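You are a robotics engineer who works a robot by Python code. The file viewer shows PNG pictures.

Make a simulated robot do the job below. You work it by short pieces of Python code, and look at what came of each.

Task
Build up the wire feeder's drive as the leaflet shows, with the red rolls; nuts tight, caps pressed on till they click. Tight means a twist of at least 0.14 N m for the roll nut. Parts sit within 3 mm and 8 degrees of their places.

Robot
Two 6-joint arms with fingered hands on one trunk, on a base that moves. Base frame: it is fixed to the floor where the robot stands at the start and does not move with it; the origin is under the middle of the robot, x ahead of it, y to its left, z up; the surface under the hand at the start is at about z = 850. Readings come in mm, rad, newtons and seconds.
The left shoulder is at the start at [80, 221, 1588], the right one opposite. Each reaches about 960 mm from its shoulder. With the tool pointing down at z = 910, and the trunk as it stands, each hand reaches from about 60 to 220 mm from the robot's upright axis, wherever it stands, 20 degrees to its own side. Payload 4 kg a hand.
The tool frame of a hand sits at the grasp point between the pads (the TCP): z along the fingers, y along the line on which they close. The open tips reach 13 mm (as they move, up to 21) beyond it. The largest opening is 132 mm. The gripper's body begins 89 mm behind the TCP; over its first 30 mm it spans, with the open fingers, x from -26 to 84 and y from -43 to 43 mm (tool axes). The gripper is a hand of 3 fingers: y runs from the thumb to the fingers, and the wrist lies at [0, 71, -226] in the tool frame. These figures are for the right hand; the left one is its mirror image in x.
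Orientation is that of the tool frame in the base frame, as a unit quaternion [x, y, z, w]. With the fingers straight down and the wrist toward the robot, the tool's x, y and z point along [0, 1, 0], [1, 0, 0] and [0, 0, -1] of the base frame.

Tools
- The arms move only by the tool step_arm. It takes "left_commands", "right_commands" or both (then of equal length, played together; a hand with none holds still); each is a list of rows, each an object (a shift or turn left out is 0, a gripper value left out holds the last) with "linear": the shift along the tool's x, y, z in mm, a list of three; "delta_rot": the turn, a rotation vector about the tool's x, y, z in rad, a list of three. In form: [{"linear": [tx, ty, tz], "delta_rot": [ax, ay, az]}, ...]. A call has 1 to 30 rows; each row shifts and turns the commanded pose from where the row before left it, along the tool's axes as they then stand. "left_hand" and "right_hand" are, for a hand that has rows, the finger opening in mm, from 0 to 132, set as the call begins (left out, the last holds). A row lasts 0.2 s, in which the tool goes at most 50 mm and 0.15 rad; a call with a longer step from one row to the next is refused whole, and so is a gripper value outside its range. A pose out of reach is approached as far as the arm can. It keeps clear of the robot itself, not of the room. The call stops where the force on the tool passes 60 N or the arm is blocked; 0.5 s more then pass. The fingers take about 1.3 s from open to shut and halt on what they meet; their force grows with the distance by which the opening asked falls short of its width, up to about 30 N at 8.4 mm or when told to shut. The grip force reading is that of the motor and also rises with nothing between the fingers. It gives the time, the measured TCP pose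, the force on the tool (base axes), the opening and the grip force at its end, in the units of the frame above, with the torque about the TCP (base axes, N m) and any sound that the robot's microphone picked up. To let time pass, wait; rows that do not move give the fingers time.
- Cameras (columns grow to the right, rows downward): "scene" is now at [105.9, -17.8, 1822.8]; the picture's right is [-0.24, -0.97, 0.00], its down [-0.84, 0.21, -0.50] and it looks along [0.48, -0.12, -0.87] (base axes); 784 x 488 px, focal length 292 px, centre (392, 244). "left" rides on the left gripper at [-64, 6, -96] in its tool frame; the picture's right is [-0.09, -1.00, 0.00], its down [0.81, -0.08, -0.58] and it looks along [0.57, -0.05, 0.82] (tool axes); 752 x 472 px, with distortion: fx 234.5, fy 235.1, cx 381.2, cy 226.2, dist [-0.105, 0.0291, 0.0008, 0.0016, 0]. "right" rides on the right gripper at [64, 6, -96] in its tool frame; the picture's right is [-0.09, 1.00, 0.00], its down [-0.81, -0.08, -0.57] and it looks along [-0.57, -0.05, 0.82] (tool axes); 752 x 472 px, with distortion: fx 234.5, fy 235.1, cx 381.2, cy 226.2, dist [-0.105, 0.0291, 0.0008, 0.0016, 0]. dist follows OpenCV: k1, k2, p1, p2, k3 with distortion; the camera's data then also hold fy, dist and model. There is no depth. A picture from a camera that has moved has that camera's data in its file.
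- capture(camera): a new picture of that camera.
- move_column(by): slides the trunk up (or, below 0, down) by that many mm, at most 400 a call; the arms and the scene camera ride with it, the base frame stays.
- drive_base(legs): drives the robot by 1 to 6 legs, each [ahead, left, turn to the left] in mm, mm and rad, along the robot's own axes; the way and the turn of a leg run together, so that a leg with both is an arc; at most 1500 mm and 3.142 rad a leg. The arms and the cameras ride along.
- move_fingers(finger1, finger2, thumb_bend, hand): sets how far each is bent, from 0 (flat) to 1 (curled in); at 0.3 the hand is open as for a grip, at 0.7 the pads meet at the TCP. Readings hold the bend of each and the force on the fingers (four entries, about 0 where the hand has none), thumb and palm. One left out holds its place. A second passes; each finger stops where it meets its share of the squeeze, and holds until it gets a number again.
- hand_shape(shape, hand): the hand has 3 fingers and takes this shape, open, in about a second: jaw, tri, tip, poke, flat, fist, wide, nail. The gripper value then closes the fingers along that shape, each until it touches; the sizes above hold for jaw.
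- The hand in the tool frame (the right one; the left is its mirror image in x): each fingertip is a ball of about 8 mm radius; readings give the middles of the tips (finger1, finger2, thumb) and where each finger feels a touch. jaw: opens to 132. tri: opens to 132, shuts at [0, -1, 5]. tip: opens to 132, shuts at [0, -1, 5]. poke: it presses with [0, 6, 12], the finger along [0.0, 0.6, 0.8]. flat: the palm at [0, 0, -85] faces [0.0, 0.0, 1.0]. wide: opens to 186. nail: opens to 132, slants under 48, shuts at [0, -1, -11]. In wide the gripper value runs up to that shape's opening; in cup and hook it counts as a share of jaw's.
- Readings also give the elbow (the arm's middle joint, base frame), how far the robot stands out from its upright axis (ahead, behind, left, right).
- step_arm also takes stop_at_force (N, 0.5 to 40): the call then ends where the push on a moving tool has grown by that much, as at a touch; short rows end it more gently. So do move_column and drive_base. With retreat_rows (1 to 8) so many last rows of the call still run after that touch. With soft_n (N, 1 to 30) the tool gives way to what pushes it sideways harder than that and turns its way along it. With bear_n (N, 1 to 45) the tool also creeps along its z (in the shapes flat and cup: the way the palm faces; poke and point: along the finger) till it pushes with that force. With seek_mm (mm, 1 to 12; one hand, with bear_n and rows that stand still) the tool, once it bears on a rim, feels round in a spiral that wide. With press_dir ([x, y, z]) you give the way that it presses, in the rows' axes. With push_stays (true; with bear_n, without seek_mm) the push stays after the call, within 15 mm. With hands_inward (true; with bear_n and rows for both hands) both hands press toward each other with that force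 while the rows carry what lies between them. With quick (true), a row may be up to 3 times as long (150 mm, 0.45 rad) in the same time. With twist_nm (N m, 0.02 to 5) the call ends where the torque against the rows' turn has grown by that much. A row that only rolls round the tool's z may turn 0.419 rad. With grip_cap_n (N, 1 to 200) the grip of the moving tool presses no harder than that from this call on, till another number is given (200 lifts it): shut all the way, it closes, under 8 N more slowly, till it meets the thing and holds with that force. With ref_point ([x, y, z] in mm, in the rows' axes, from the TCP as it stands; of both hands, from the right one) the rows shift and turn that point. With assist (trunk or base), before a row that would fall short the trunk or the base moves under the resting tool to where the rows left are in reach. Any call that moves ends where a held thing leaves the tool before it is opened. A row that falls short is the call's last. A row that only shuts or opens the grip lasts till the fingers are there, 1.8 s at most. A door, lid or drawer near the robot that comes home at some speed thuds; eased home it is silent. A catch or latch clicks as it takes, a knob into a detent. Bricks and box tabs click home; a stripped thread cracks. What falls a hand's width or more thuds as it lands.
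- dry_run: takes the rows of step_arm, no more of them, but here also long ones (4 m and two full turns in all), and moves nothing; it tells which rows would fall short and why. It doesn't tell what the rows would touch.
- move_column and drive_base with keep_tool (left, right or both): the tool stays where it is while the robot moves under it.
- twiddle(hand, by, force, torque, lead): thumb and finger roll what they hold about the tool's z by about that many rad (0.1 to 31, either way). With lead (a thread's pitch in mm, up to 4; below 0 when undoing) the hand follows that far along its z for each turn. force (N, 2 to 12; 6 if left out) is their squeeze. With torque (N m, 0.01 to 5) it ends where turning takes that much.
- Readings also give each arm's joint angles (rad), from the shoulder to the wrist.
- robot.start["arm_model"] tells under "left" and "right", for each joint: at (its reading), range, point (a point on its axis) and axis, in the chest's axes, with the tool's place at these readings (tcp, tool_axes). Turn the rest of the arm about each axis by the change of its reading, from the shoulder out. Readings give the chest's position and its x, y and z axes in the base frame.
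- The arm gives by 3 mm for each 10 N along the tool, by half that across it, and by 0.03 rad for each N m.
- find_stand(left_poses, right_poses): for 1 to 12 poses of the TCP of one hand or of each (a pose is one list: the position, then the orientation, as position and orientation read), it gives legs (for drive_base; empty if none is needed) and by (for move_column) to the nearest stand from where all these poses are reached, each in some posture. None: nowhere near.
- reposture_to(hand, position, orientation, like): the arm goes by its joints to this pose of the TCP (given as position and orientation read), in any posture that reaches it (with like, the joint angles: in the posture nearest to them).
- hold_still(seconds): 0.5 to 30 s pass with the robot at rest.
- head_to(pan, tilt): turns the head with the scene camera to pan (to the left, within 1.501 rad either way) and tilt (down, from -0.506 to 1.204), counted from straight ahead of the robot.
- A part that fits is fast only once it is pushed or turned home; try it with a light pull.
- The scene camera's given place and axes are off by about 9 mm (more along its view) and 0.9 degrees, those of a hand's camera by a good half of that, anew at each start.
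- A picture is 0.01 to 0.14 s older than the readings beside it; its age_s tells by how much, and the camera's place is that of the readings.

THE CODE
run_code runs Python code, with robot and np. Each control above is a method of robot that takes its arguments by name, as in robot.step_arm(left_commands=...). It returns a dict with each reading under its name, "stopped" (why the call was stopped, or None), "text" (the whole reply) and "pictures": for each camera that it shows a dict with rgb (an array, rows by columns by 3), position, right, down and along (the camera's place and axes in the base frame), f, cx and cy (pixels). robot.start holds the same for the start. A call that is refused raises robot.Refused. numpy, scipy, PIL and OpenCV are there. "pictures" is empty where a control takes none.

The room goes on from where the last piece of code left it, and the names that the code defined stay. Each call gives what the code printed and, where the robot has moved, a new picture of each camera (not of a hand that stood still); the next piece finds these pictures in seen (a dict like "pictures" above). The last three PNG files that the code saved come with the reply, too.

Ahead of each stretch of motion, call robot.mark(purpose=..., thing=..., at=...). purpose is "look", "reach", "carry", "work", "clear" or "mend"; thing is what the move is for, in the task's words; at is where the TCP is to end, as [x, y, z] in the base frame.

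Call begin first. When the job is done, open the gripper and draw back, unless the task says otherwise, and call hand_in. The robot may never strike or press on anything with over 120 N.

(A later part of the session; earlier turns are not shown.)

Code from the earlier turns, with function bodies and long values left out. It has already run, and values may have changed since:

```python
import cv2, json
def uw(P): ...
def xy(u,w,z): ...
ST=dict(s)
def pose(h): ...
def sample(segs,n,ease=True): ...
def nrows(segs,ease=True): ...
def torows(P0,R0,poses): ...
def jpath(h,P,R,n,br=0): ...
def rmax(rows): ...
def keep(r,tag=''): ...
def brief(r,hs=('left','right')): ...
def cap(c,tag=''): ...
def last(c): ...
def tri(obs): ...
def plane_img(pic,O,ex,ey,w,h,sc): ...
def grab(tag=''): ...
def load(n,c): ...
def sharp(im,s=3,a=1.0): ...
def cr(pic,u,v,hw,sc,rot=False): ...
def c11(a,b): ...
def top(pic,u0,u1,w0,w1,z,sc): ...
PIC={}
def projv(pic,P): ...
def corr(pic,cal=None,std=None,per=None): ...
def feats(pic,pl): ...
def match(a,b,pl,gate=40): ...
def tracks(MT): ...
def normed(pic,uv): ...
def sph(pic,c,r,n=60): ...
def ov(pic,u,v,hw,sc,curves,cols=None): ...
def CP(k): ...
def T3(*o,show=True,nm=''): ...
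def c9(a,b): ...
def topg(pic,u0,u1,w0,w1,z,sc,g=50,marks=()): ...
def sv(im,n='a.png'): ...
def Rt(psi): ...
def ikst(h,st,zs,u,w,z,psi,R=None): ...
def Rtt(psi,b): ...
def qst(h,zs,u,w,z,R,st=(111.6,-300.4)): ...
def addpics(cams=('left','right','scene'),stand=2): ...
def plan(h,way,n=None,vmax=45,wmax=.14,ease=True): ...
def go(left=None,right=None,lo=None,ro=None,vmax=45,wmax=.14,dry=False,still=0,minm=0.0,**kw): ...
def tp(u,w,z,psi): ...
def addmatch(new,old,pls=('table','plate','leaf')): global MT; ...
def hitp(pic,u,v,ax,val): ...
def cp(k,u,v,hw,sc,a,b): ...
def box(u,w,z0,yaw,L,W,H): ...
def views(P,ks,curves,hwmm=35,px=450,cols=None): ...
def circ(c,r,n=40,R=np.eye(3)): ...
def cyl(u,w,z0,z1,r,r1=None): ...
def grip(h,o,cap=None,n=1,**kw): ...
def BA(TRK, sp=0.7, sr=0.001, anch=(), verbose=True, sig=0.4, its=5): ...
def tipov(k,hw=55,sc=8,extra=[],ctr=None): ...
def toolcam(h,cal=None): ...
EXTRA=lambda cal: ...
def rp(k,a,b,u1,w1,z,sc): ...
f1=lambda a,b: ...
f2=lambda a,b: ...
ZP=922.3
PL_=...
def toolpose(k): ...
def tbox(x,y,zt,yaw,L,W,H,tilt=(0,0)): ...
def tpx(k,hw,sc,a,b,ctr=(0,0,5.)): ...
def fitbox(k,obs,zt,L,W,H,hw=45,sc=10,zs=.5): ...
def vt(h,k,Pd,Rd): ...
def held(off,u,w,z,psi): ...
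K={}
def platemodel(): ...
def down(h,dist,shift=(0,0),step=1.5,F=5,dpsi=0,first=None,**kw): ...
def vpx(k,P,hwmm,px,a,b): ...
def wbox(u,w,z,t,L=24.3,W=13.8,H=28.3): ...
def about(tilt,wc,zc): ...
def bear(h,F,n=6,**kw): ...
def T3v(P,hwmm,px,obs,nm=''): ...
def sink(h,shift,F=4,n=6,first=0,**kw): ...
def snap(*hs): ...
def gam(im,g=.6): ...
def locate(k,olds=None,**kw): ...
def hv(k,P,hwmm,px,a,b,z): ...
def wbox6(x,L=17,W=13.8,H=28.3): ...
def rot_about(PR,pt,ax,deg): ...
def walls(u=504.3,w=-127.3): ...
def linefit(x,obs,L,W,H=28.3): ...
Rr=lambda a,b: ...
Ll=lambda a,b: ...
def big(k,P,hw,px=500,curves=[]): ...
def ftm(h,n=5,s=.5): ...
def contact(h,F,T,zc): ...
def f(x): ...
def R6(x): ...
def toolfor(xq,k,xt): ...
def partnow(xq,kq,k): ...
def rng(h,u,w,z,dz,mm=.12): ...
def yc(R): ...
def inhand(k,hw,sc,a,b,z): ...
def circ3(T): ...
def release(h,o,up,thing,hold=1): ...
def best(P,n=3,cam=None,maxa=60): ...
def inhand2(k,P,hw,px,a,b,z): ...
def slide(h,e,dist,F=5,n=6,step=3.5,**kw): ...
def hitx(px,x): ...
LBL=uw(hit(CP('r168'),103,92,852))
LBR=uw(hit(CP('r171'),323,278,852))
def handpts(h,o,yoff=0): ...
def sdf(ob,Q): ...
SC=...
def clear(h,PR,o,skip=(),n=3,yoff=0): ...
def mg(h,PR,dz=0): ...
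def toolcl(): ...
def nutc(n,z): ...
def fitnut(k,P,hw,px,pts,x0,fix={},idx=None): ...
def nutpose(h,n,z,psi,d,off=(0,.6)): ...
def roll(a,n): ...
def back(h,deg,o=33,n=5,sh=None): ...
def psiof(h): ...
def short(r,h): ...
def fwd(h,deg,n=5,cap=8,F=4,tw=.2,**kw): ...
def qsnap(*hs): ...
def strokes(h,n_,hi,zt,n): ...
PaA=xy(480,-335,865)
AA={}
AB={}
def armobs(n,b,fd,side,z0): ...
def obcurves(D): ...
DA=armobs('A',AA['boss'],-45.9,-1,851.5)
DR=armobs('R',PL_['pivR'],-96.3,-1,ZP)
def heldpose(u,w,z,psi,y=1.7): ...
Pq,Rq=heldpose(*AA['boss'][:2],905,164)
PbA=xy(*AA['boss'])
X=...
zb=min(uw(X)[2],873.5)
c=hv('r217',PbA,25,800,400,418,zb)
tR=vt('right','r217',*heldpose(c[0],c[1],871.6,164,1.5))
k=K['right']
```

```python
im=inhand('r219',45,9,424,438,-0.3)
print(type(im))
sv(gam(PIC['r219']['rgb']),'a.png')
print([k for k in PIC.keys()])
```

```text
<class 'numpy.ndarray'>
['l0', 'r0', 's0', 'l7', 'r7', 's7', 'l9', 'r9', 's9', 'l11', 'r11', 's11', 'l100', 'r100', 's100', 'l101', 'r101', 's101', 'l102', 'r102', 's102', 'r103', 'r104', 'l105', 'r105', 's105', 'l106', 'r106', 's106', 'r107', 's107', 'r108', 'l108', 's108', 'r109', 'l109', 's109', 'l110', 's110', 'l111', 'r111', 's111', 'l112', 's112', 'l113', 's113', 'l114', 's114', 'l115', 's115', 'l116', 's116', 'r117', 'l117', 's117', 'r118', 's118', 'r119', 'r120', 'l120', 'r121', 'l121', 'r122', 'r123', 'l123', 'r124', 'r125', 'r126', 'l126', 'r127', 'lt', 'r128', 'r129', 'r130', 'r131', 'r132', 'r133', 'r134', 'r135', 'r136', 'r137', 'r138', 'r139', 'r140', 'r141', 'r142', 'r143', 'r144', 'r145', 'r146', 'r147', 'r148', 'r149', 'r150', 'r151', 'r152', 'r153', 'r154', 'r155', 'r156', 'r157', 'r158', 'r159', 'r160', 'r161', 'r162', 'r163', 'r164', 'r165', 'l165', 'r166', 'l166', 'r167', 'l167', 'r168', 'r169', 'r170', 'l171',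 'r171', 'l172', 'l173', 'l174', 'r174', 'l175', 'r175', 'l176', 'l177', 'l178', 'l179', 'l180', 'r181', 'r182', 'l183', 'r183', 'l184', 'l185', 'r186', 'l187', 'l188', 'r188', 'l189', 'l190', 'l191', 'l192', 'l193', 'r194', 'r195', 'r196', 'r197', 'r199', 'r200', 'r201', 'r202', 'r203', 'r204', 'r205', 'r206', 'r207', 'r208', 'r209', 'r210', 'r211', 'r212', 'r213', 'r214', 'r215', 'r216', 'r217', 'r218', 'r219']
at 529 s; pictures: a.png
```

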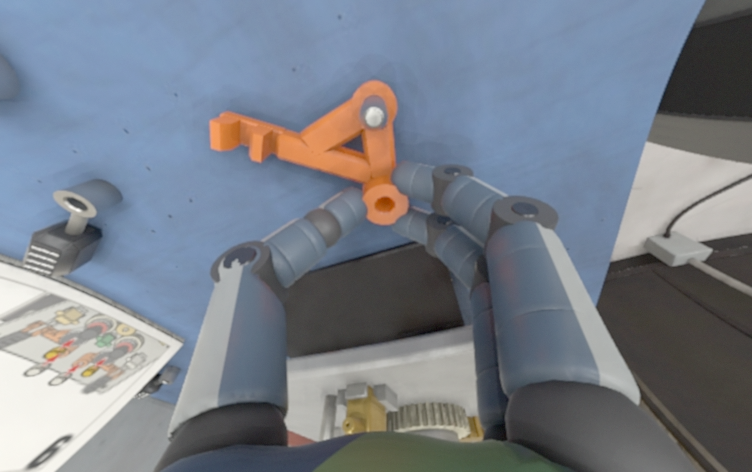

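```python
off=inhand('r219',45,9,424,438,-0.3);print(off)
sv(gam(tipov('r219',45,9,[circ([off[0],off[1],-0.3],4.2),circ([off[0],off[1],-0.3],11.2)]),.7),'a.png')
pc=robot.capture(camera='scene')['pictures']['scene'];sv(cv2.resize(pc['rgb'],None,fx=2,fy=2,interpolation=cv2.INTER_CUBIC),'b.png')
import os;print(sorted(os.listdir('.'))[:50])
print(toolpose('r219'),uw(toolpose('r219')[0]),uw(pose('right')[0]),psiof('right'))
print(best((LBL+LBR)/2+np.array([60,10,130]),8))
```

```text
[ 0.92  1.1  -0.3 ]
['.link', '.mark', '.new', '.shown', 'a.png', 'b.png', 'c.png', 'left.png', 'now.json', 'pics', 'printed.txt', 'right.png', 'scene.png']
(array([ 516.96, -193.9 ,  872.68]), array([[-0.06, -1.  , -0.  ],
       [-1.  ,  0.06,  0.01],
       [-0.01,  0.  , -1.  ]])) [ 461.16 -303.62  872.68] [ 461.5  -306.77  871.9 ] 164.1213780697352
[(98, 'r109', 267, 346), (125, 'r165', 178, 373), (224, 'r11', 167, 125), (253, 'r164', 306, 172), (330, 'r9', 239, 46), (376, 'r100', 135, 164), (502, 'r7', 231, 189), (658, 'l117', 236, 367)]
at 529 s; pictures: a.png, b.png
```

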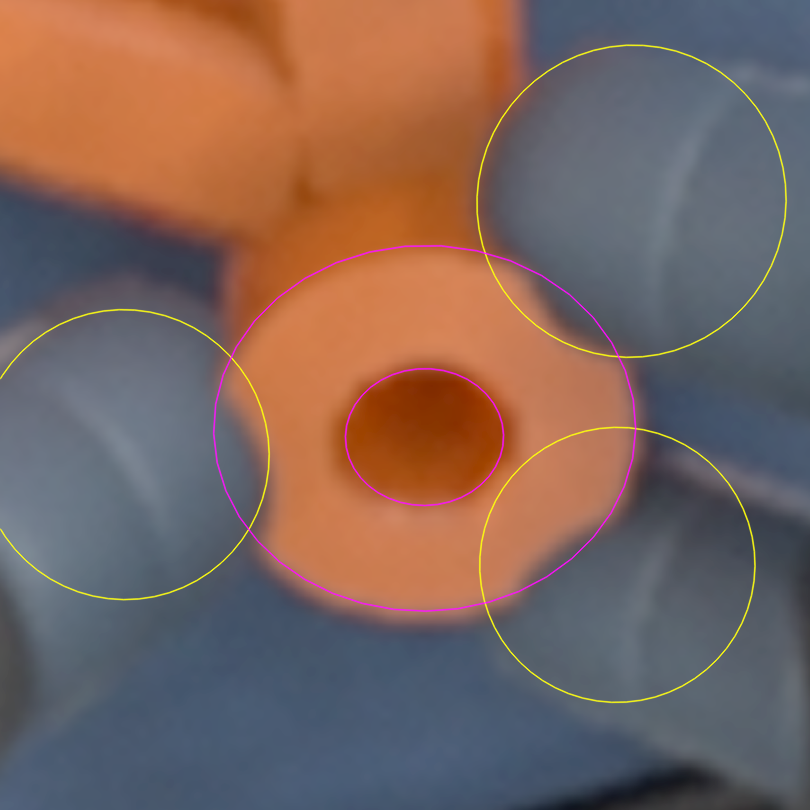

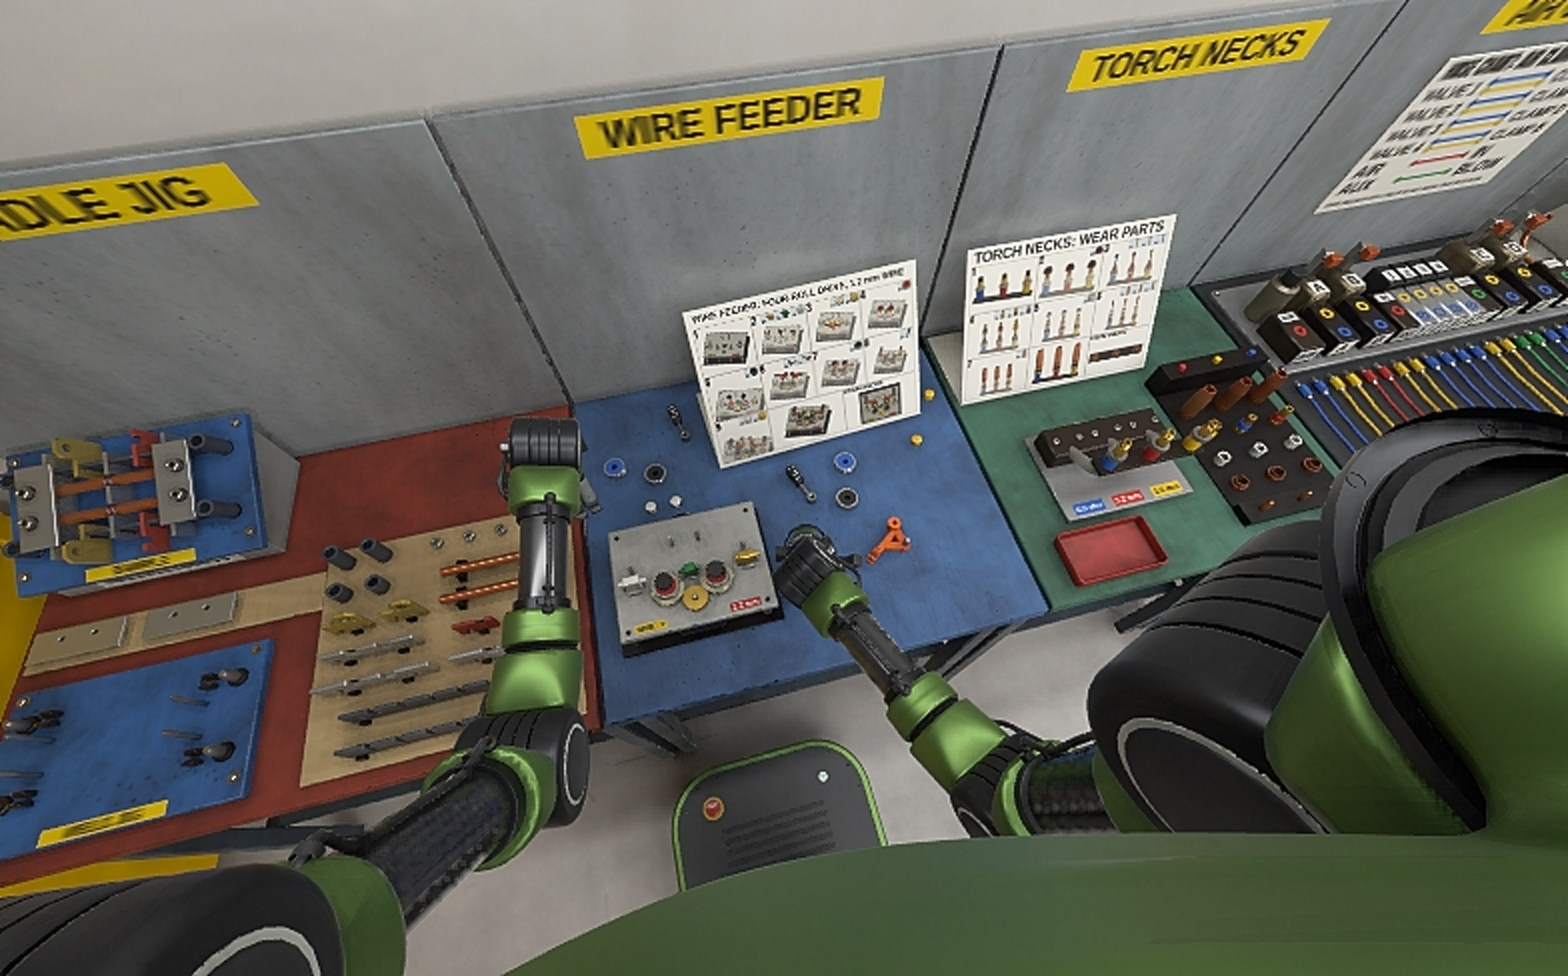

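```python
ims=[]
for k_ in ['r164','r165','r109']:
    ims.append(cv2.resize(PIC[k_]['rgb'],None,fx=2,fy=2,interpolation=cv2.INTER_CUBIC))
sv(ims[0],'a.png');sv(ims[1],'b.png');sv(ims[2],'c.png')
```

```text
at 529 s; pictures: a.png, b.png, c.png
```

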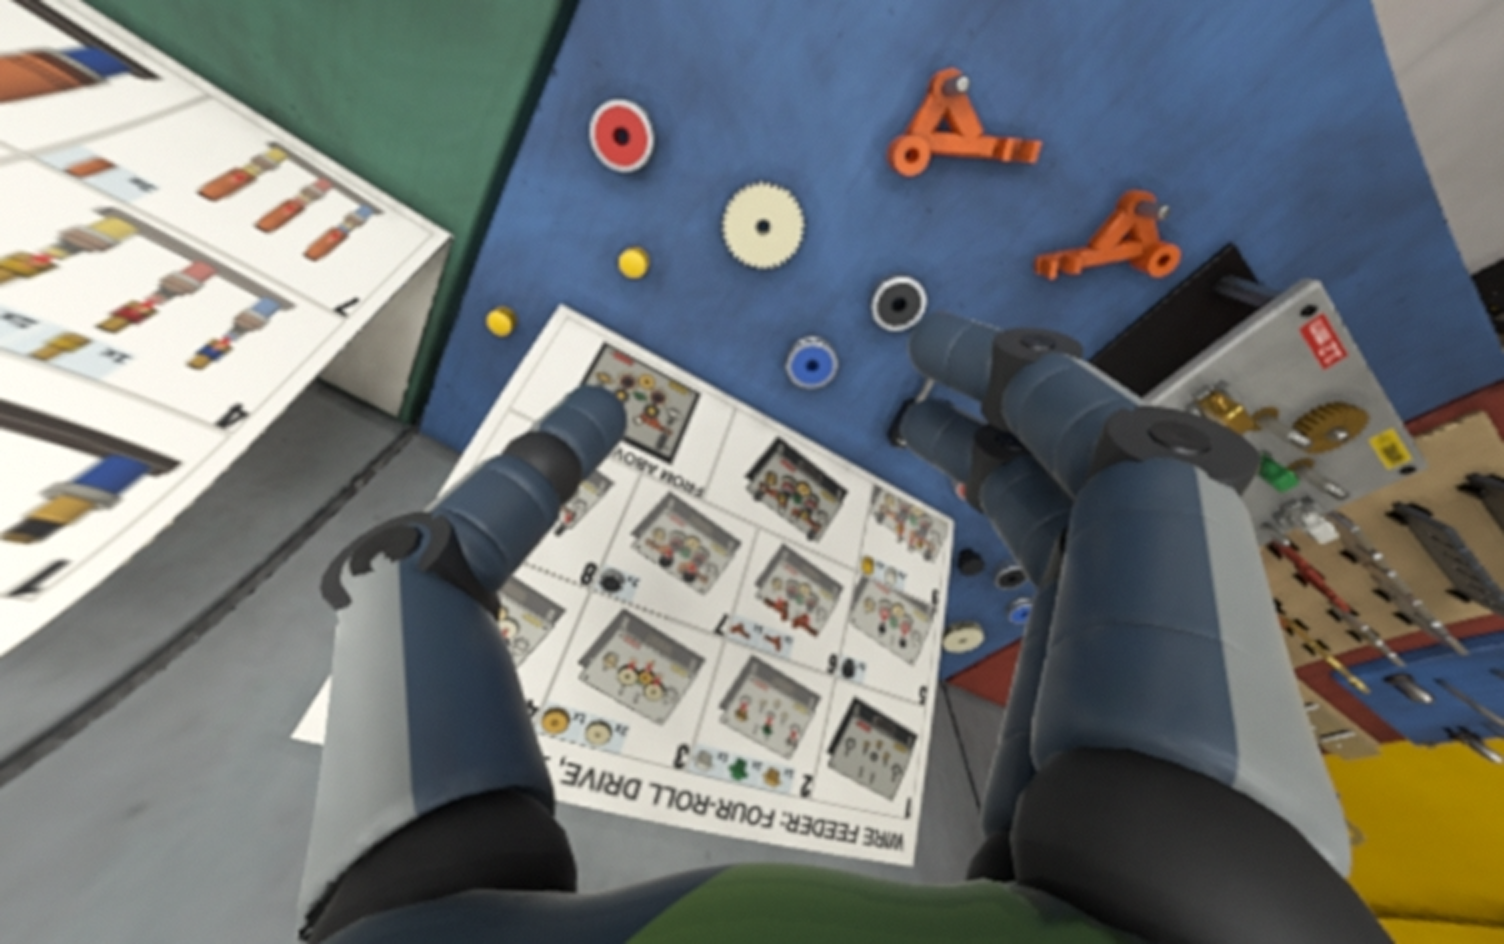

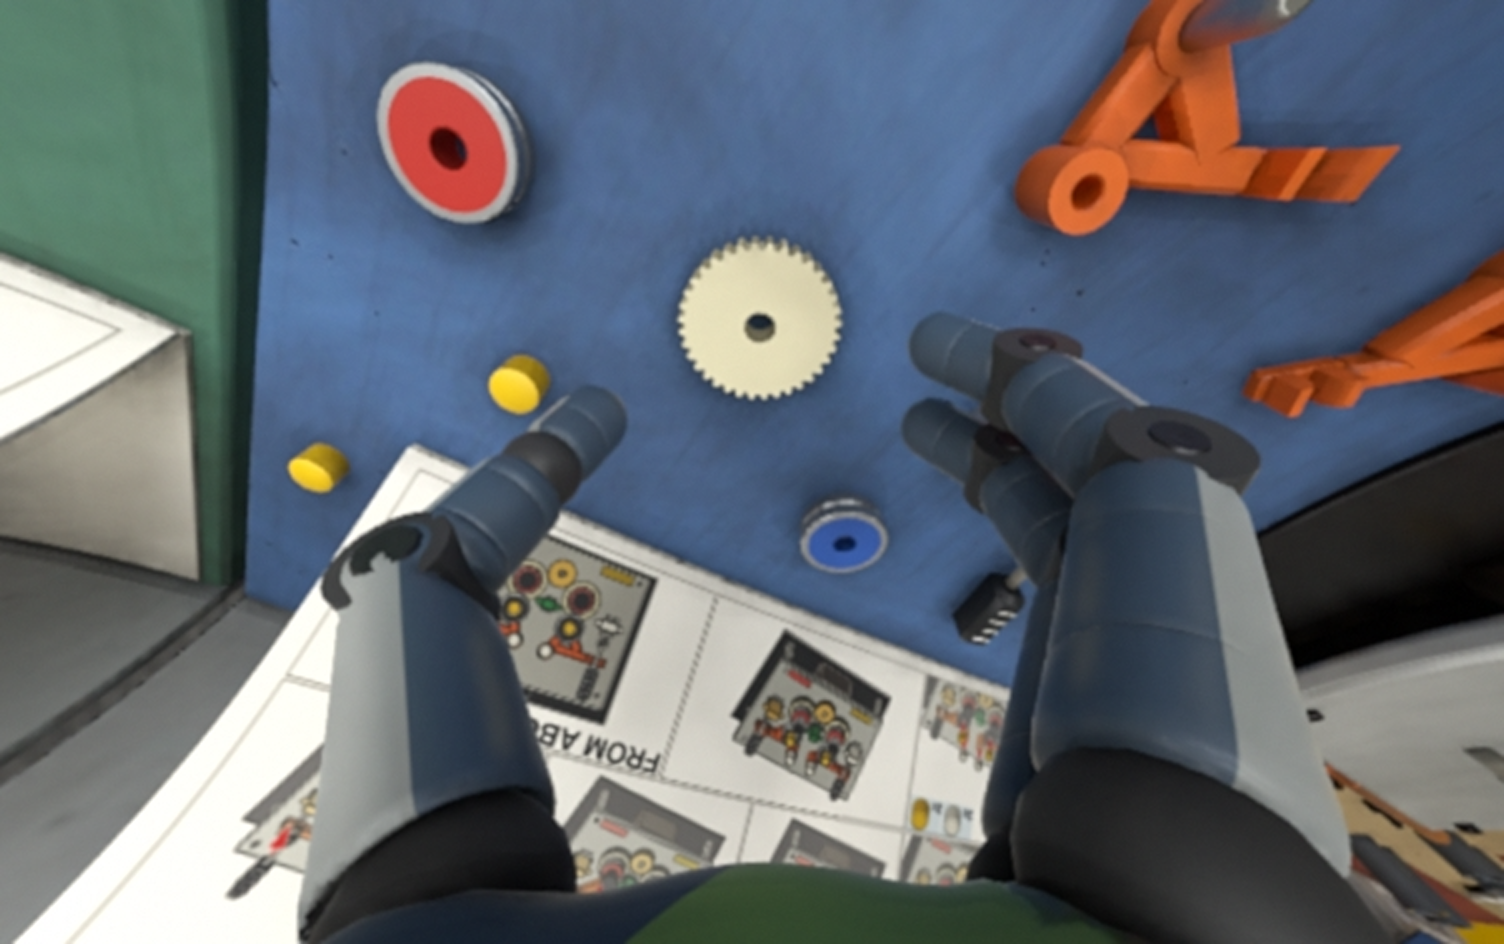

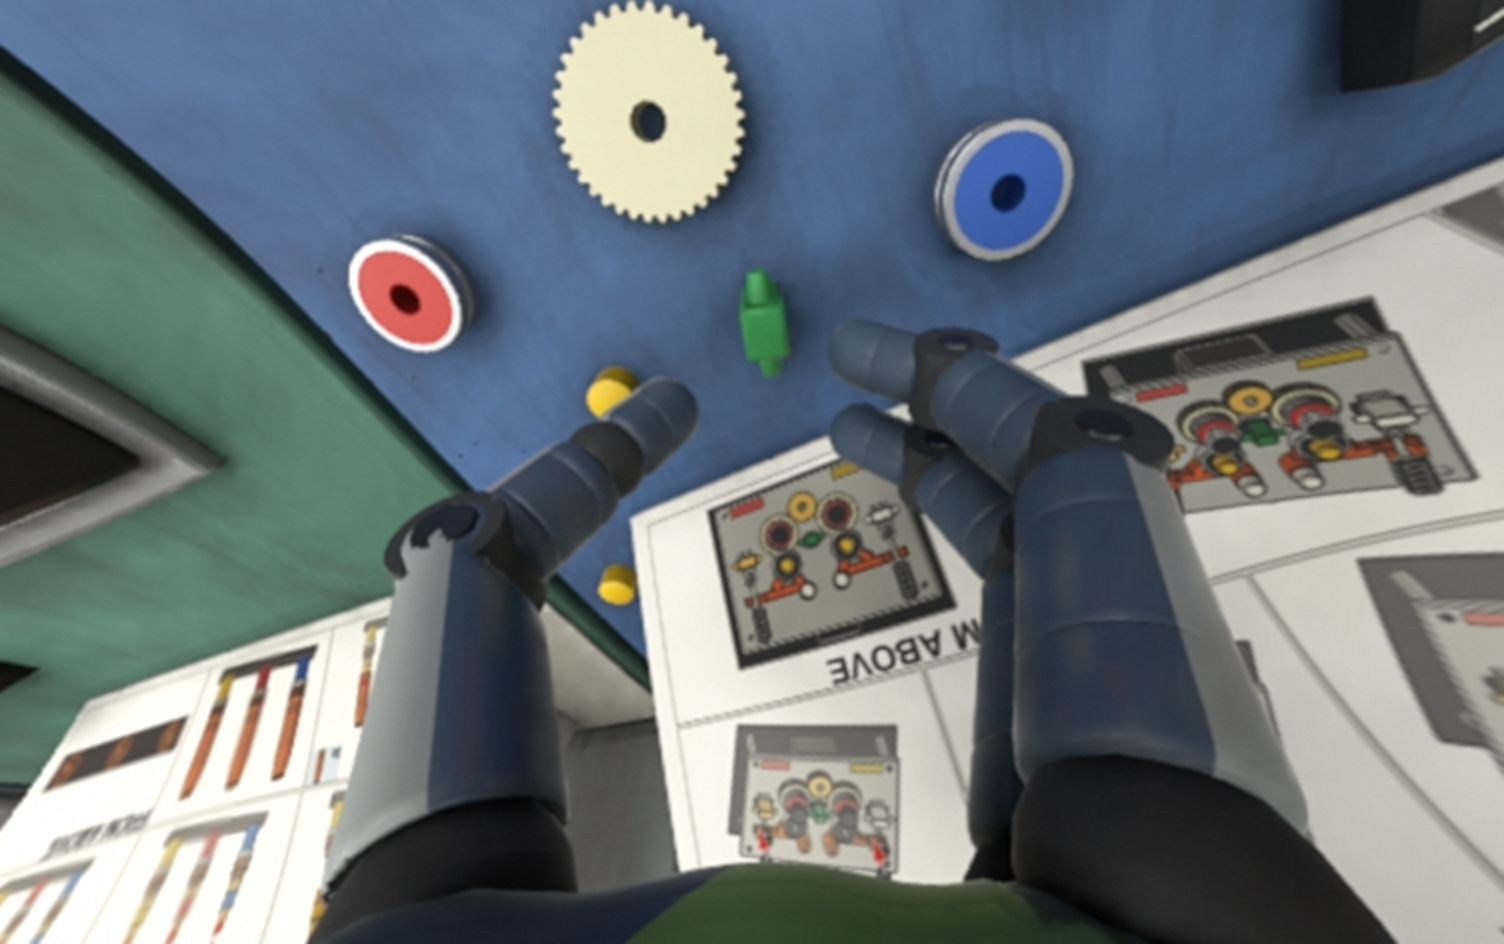

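```python
Pv,Rv=toolpose('r219');bA=uw(Pv+Rv@off);print(bA)
D=armobs('A',bA,-45.9,-1,851.5)
Pc=xy(470,-330,870)
sv(big('r219',Pc,70,900,obcurves(D)),'a.png')
H=held(off,561.5,-150,976.5,113.5)
way=[tp(461.5,-306.8,905,164.1),tp(480,-300,985,155),tp(555,-200,992,118),H]
go(right=way,dry=True)
print(clear('right',held(off,561.5,-150,943.3,113.5),13,skip=('pivR',),n=5),clear('right',held(off,561.5,-150,943.3,113.5),22,skip=('pivR',),n=5))
```

```text
[ 459.85 -304.2   872.98]
right n 10 margins [0.7  0.71 0.72 0.68 0.58 0.49 0.4  0.33 0.31 0.31] q7 -1.39
every row is in reach
right fingertips at the last pose, as now bent (base frame): [[565.0, -17.0, 971.0], [586.0, -5.0, 971.0], [592.0, -33.0, 973.0]]
[(4.3, 'pivL'), (8.6, 'plate'), (21.2, 'sockM'), (25.3, 'sockMt'), (26.2, 'sockMw')] [(0.8, 'pivL'), (8.6, 'plate'), (19.4, 'sockM'), (23.6, 'sockMt'), (24.5, 'sockMw')]
at 529 s; pictures: scene, a.png
```

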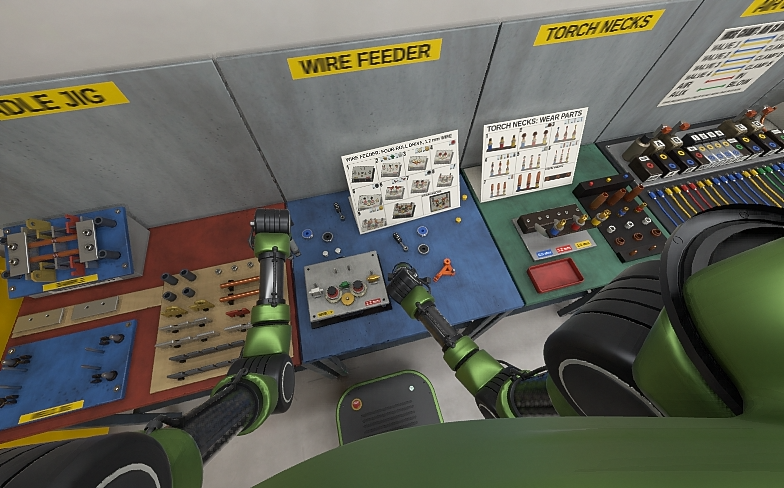

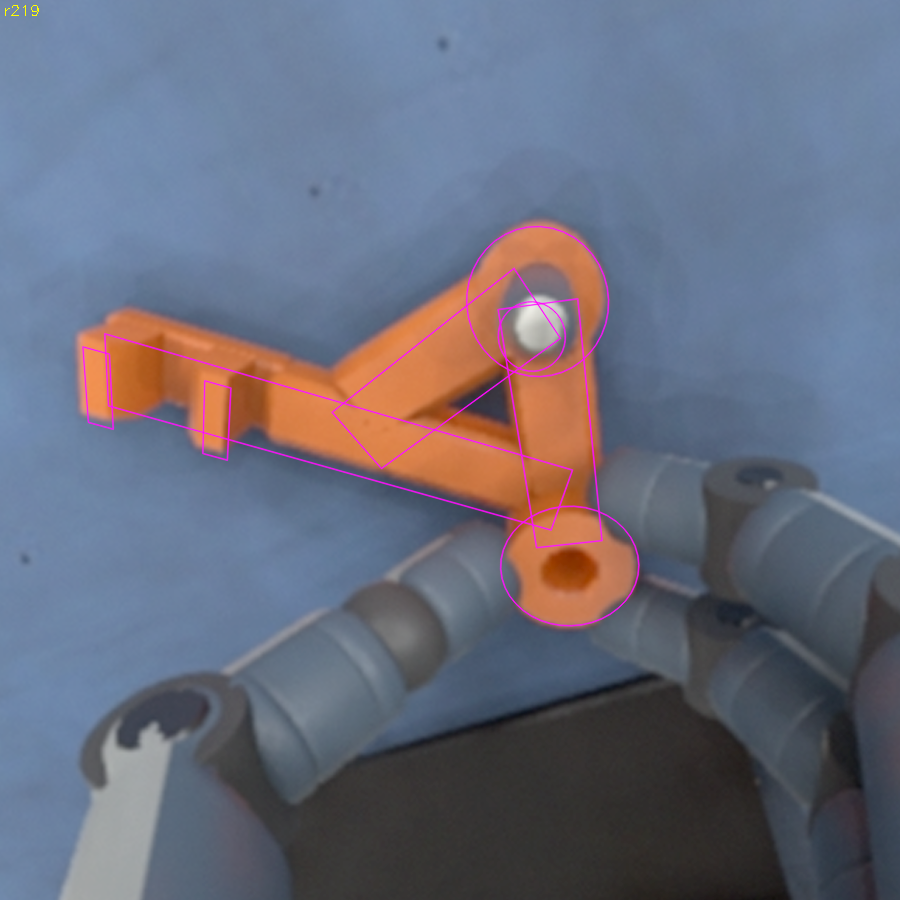

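```python
H=held(off,561.5,-150,977.5,114)
robot.mark(purpose='carry',thing='right orange pressure arm',at=H[0].tolist())
way=[tp(461.5,-306.8,905,164.1),tp(480,-300,985,155),tp(555,-200,992,119),H]
r=go(right=way,vmax=35,wmax=.11)
snap('right');k=K['right'];Pv,Rv=toolpose(k);print(uw(Pv),uw(pose('right')[0]))
sv(gam(seen['right']['rgb'] if False else PIC[k]['rgb']),'b.png')
sv(gam(tipov(k,45,9,[circ([off[0],off[1],-0.3],4.2),circ([off[0],off[1],-0.3],11.2)]),.7),'a.png')
```

```text
stopped: None | t 532.1 | chest [76.2, -157.3, 1579.4]
right [583.  -19.3 976.6] uw [ 564.24 -147.98  976.6 ] psi 126.7 tilt 0.1 F [0.4, 0.8, 0.1] T [0.0, 0.01, 0.03] open 13.4 grip 25.0
  > right joints allow a turn about the tool's z of: [0.175, -1.396]
r220 n 257 med 0.09 corr [ 1.17  0.16 -0.52] sd [0.16 0.16 0.17] | tool [ 565.02 -147.89  976.79] psi 113.8 z-axis [ 0.12 -0.04]
[ 565.02 -147.89  976.79] [ 564.24 -147.98  976.6 ]
at 532 s; pictures: scene, right, b.png, a.png
```

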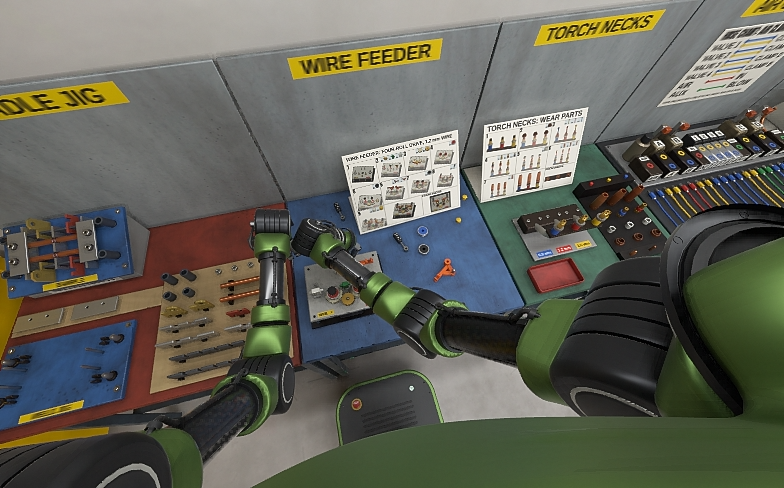

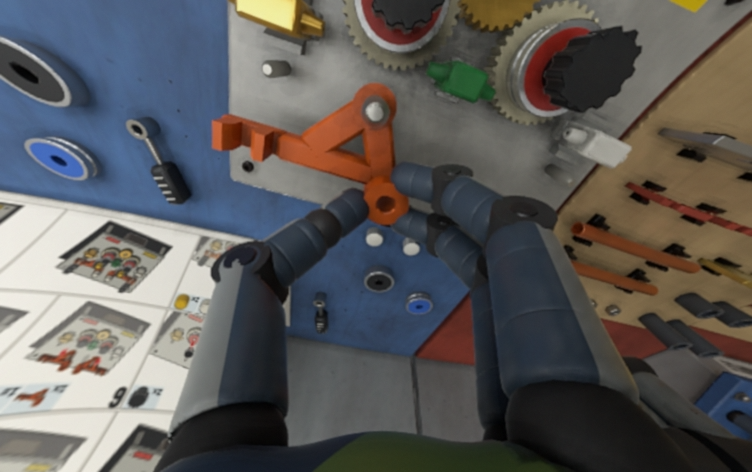

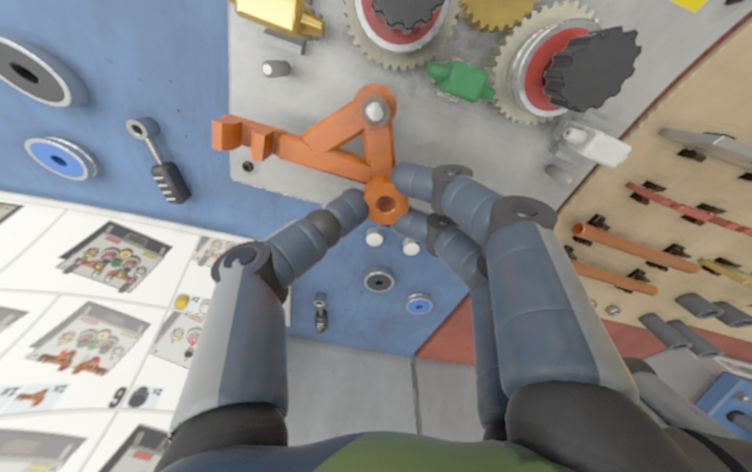

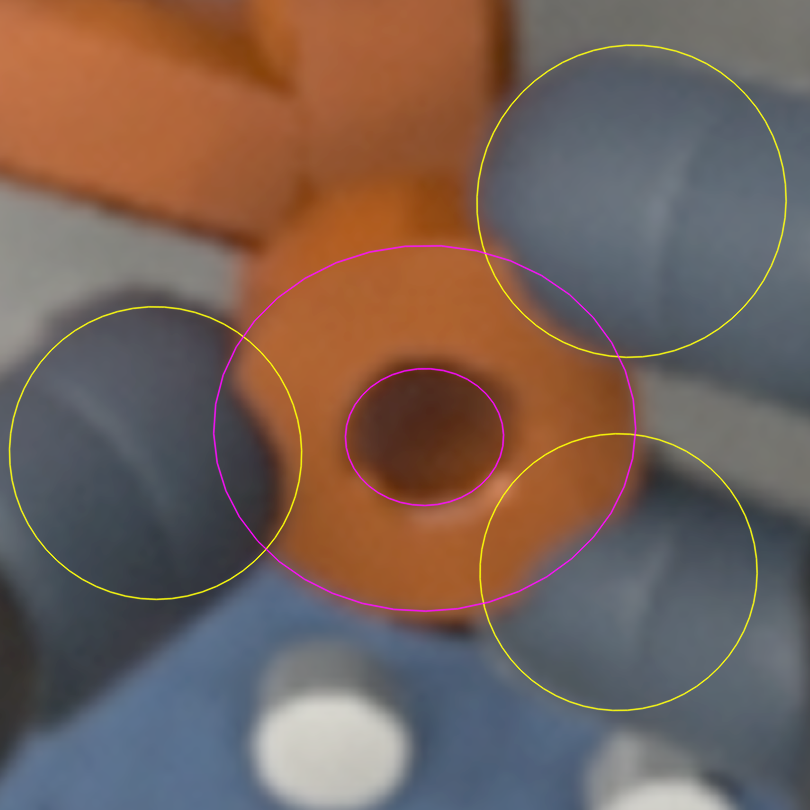

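```python
off=inhand(k,45,9,431,431,0.2);print(off,yc(11.2),ST['right_fingertips'],ST.get('right_touch'))
b=uw(Pv+Rv@np.array([off[0],off[1],21.2]));print(b, np.array([561.5,-150])-b[:2])
D=armobs('A',uw(Pv+Rv@off),-96.6,-1,Pv[2]-21.2)
cur=obcurves(D)+cyl(561.5,-150,922.3,951.2,3)+cyl(561.5,-105.4,922.3,951.2,3)+cyl(527.8,-218.8,922.3,943.5,3)
sv(big(k,xy(545,-170,955),70,900,cur),'a.png')
print(best(xy(561.5,-150,945),8))
ks=[x[1] for x in best(xy(561.5,-150,945),4)]
sv(gam(views(xy(561.5,-128,940),ks,cyl(561.5,-150,922.3,951.2,3)+cyl(561.5,-105.4,922.3,951.2,3),40,480),.7),'b.png')
```

```text
[1.02 1.48 0.2 ] 1.7582166067610707 [[11.2, 12.8, 4.6], [-11.7, 11.3, 4.2], [-0.3, -13.8, 2.5]] [[8.7, 9.6, 4.0], [-8.2, 7.7, 5.1], [0.2, -7.9, 2.7]]
[ 563.54 -146.95  955.59] [-2.04 -3.05]
[(108, 'r152', 308, 173), (108, 'r153', 308, 173), (110, 'r151', 322, 167), (113, 'r150', 325, 168), (114, 'r157', 247, 179), (118, 'r155', 256, 172), (119, 'r156', 253, 173), (121, 'r149', 258, 172)]
at 532 s; pictures: a.png, b.png
```

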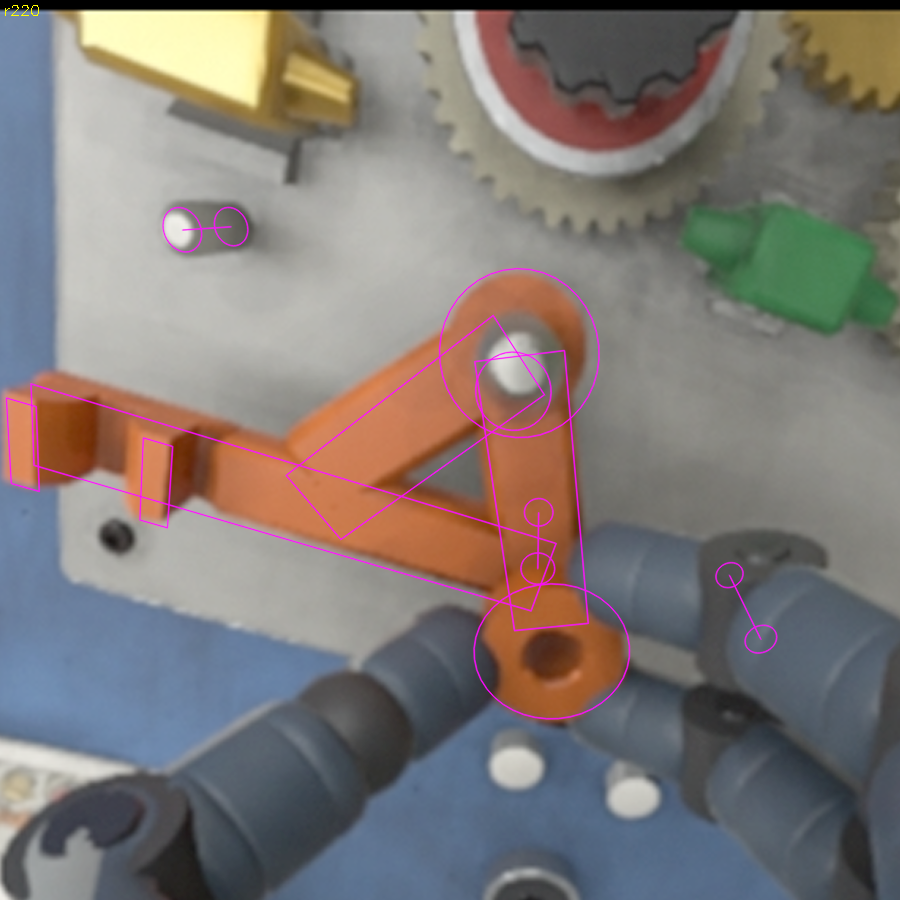

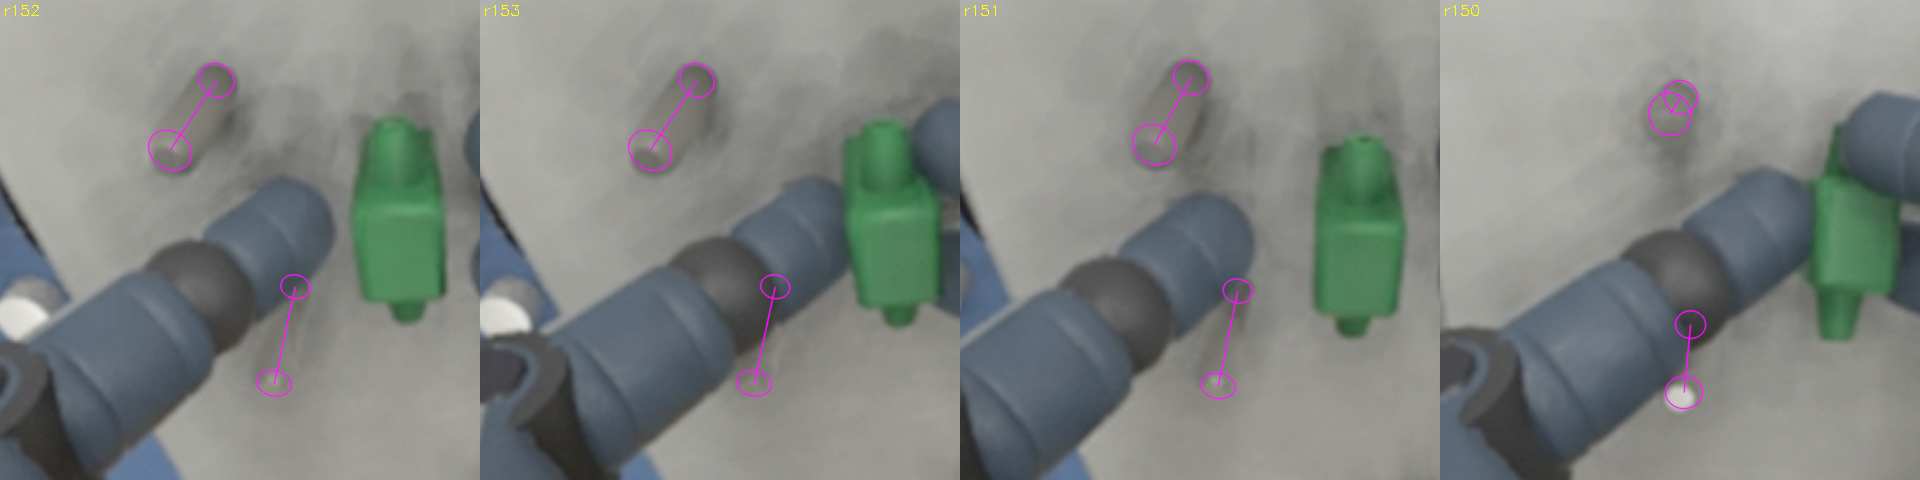

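```python
offA=np.array([0.7,1.6])
robot.mark(purpose='carry',thing='right orange pressure arm',at=held(offA,561.5,-150,943.3,114)[0].tolist())
Pd,Rd=held(offA,561.5,-150,974.8,114)
T=vt('right',k,Pd,Rd);T=(T[0]+xy(-0.2,-0.3,0),T[1])
r=go(right=[T],still=1)
snap('right');k=K['right'];Pv,Rv=toolpose(k)
b=uw(Pv+Rv@np.array([offA[0],offA[1],21.2]));e=np.array([561.5,-150])-b[:2];print(b,e)
```

```text
stopped: None | t 533.0 | chest [76.2, -157.6, 1579.4]
code8:15: RuntimeWarning: invalid value encountered in arccos
  P,R=pose(h);print(h,P,'uw',uw(P),'psi %.1f tilt %.1f'%(np.degrees(np.arctan2(R[1,1],R[0,1])),np.degrees(np.arccos(-R[2,2]))),'F',r[h+'_force'],'T',r[h+'_ft_torque'],'open',r[h+'_opening'],'grip',r[h+'_grip_force'])
right [580.3 -25.4 974.2] uw [ 560.25 -153.33  974.2 ] psi 126.7 tilt nan F [-0.5, 0.2, -0.7] T [-0.02, -0.06, -0.02] open 13.4 grip 25.3
  > right joints allow a turn about the tool's z of: [0.349, -1.396]
r221 n 258 med 0.1 corr [-0.48  0.35  0.21] sd [0.18 0.15 0.18] | tool [ 561.96 -152.25  975.13] psi 113.8 z-axis [-0.01  0.09]
[ 560.67 -151.04  953.93] [0.83 1.04]
at 533 s; pictures: scene, right
```

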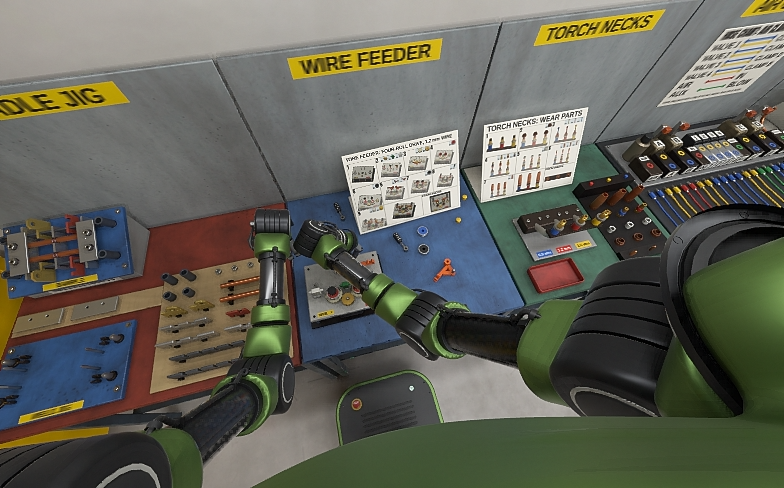

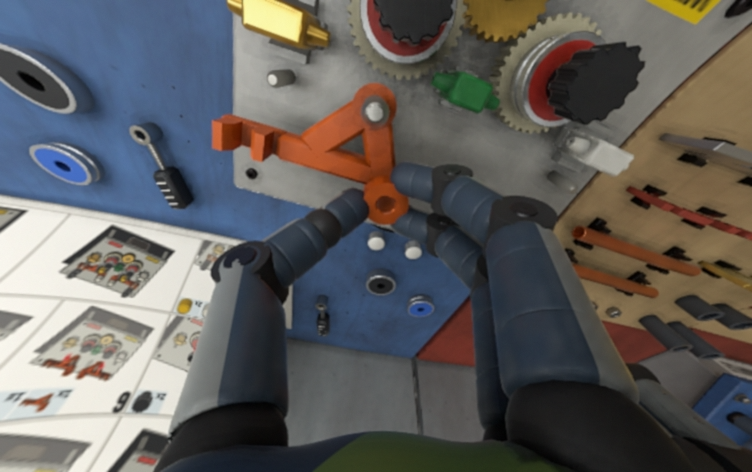

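```python
r=slide('right',(0.8,1.0),12,F=5,n=5,step=1.5)
snap('right');k=K['right'];Pv,Rv=toolpose(k)
b=uw(Pv+Rv@np.array([offA[0],offA[1],21.2]));print(b)
```

```text
stopped: None | t 536.2 | chest [76.1, -157.4, 1579.4]
right [582.8 -23.1 949.7] uw [ 563.2  -151.64  949.7 ] psi 126.6 tilt 0.1 F [0.8, -0.1, 2.8] T [0.04, 0.05, -0.02] open 13.5 grip 25.1
  > right joints allow a turn about the tool's z of: [4.538, -1.396]
  sank 24.5 ff [13.9, 14.1, 0.1, 0.0, 23.6, 0.0]
r222 n 268 med 0.09 corr [ 0.35  0.41 -0.69] sd [0.11 0.06 0.18] | tool [ 563.53 -150.47  950.29] psi 113.8 z-axis [-0.07  0.13]
[ 562.22 -149.24  929.09]
at 536 s; pictures: scene, right
```

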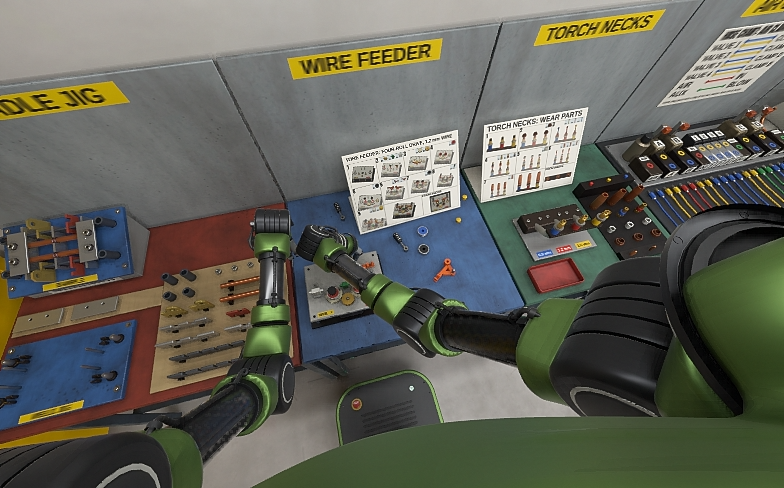

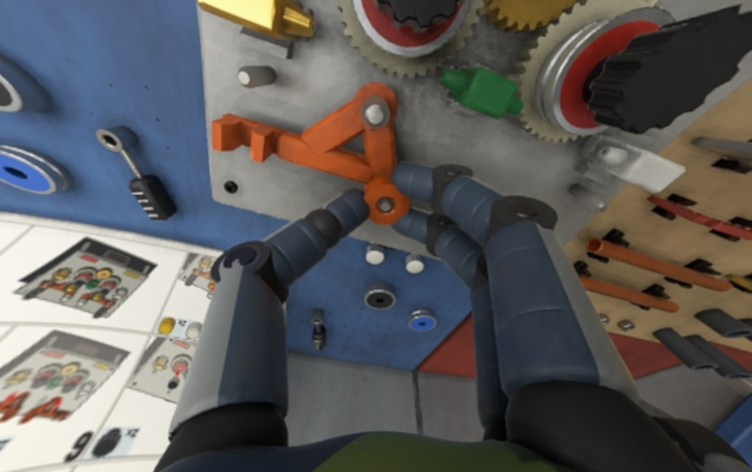

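```python
D=armobs('A',(561.5,-150),-96.3,-1,Pv[2]-21.2)
cur=obcurves(D)+cyl(561.5,-150,922.3,951.2,3)+cyl(527.8,-218.8,922.3,943.5,3)+[[xy(520,-219,Pv[2]-21.2+19.5),xy(600,-219,Pv[2]-21.2+19.5)]]
Pc=xy(545,-180,940)
sv(big(k,Pc,60,900,cur),'a.png')
```

```text
at 536 s; pictures: a.png
```

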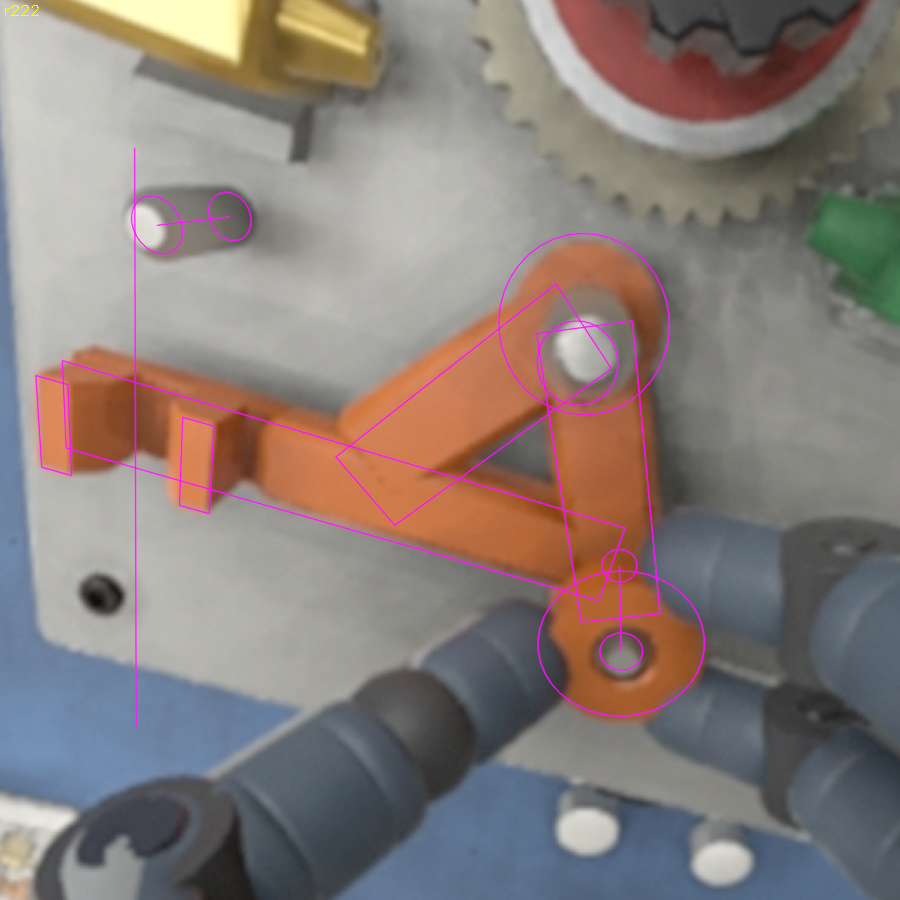

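```python
for z in (962.5,964.1,965.5):
    a=hv(k,Pc,60,900,584,350,z);print(z,a,np.hypot(a[0]-483.5,a[1]+167.4),np.hypot(a[0]-561.5,a[1]+150))
print(SC['redR'],SC['blackR'],SC['blackL'],SC['gearR'],SC['capW1'],SC['yelA'],SC['tensR'])
Pb=xy(602,-428,862);print(best(Pb,6))
ks=[x[1] for x in best(Pb,4)]
sv(gam(views(Pb,ks,cyl(602,-428,851.5,864,20),35,480),.7),'b.png')
```

```text
962.5 [ 523.27 -167.08  962.5 ] 39.77148973925827 41.870169560725635
964.1 [ 522.99 -167.12  964.1 ] 39.49247558341483 42.14112197143954
965.5 [ 522.75 -167.15  965.5 ] 39.248368498097065 42.37831921650531
('c', 483.5, -167.4, 934, 947.3, 20) ('c', 602, -428, 851.5, 866, 20) ('c', 740, -93, 851.5, 866, 20) ('c', 483.5, -167.4, 922.3, 934, 27.5) ('c', 673, -75, 851.5, 864, 9) ('c', 693, -598, 851.5, 864, 9) ('b', 648, -356, 851.5, 868, 17, 85, 18)
[(182, 'r166', 540, 276), (182, 'r167', 540, 276), (186, 'r104', 137, 189), (196, 'r102', 157, 184), (214, 'r165', 503, 227), (228, 'r101', 203, 158)]
at 536 s; pictures: b.png
```

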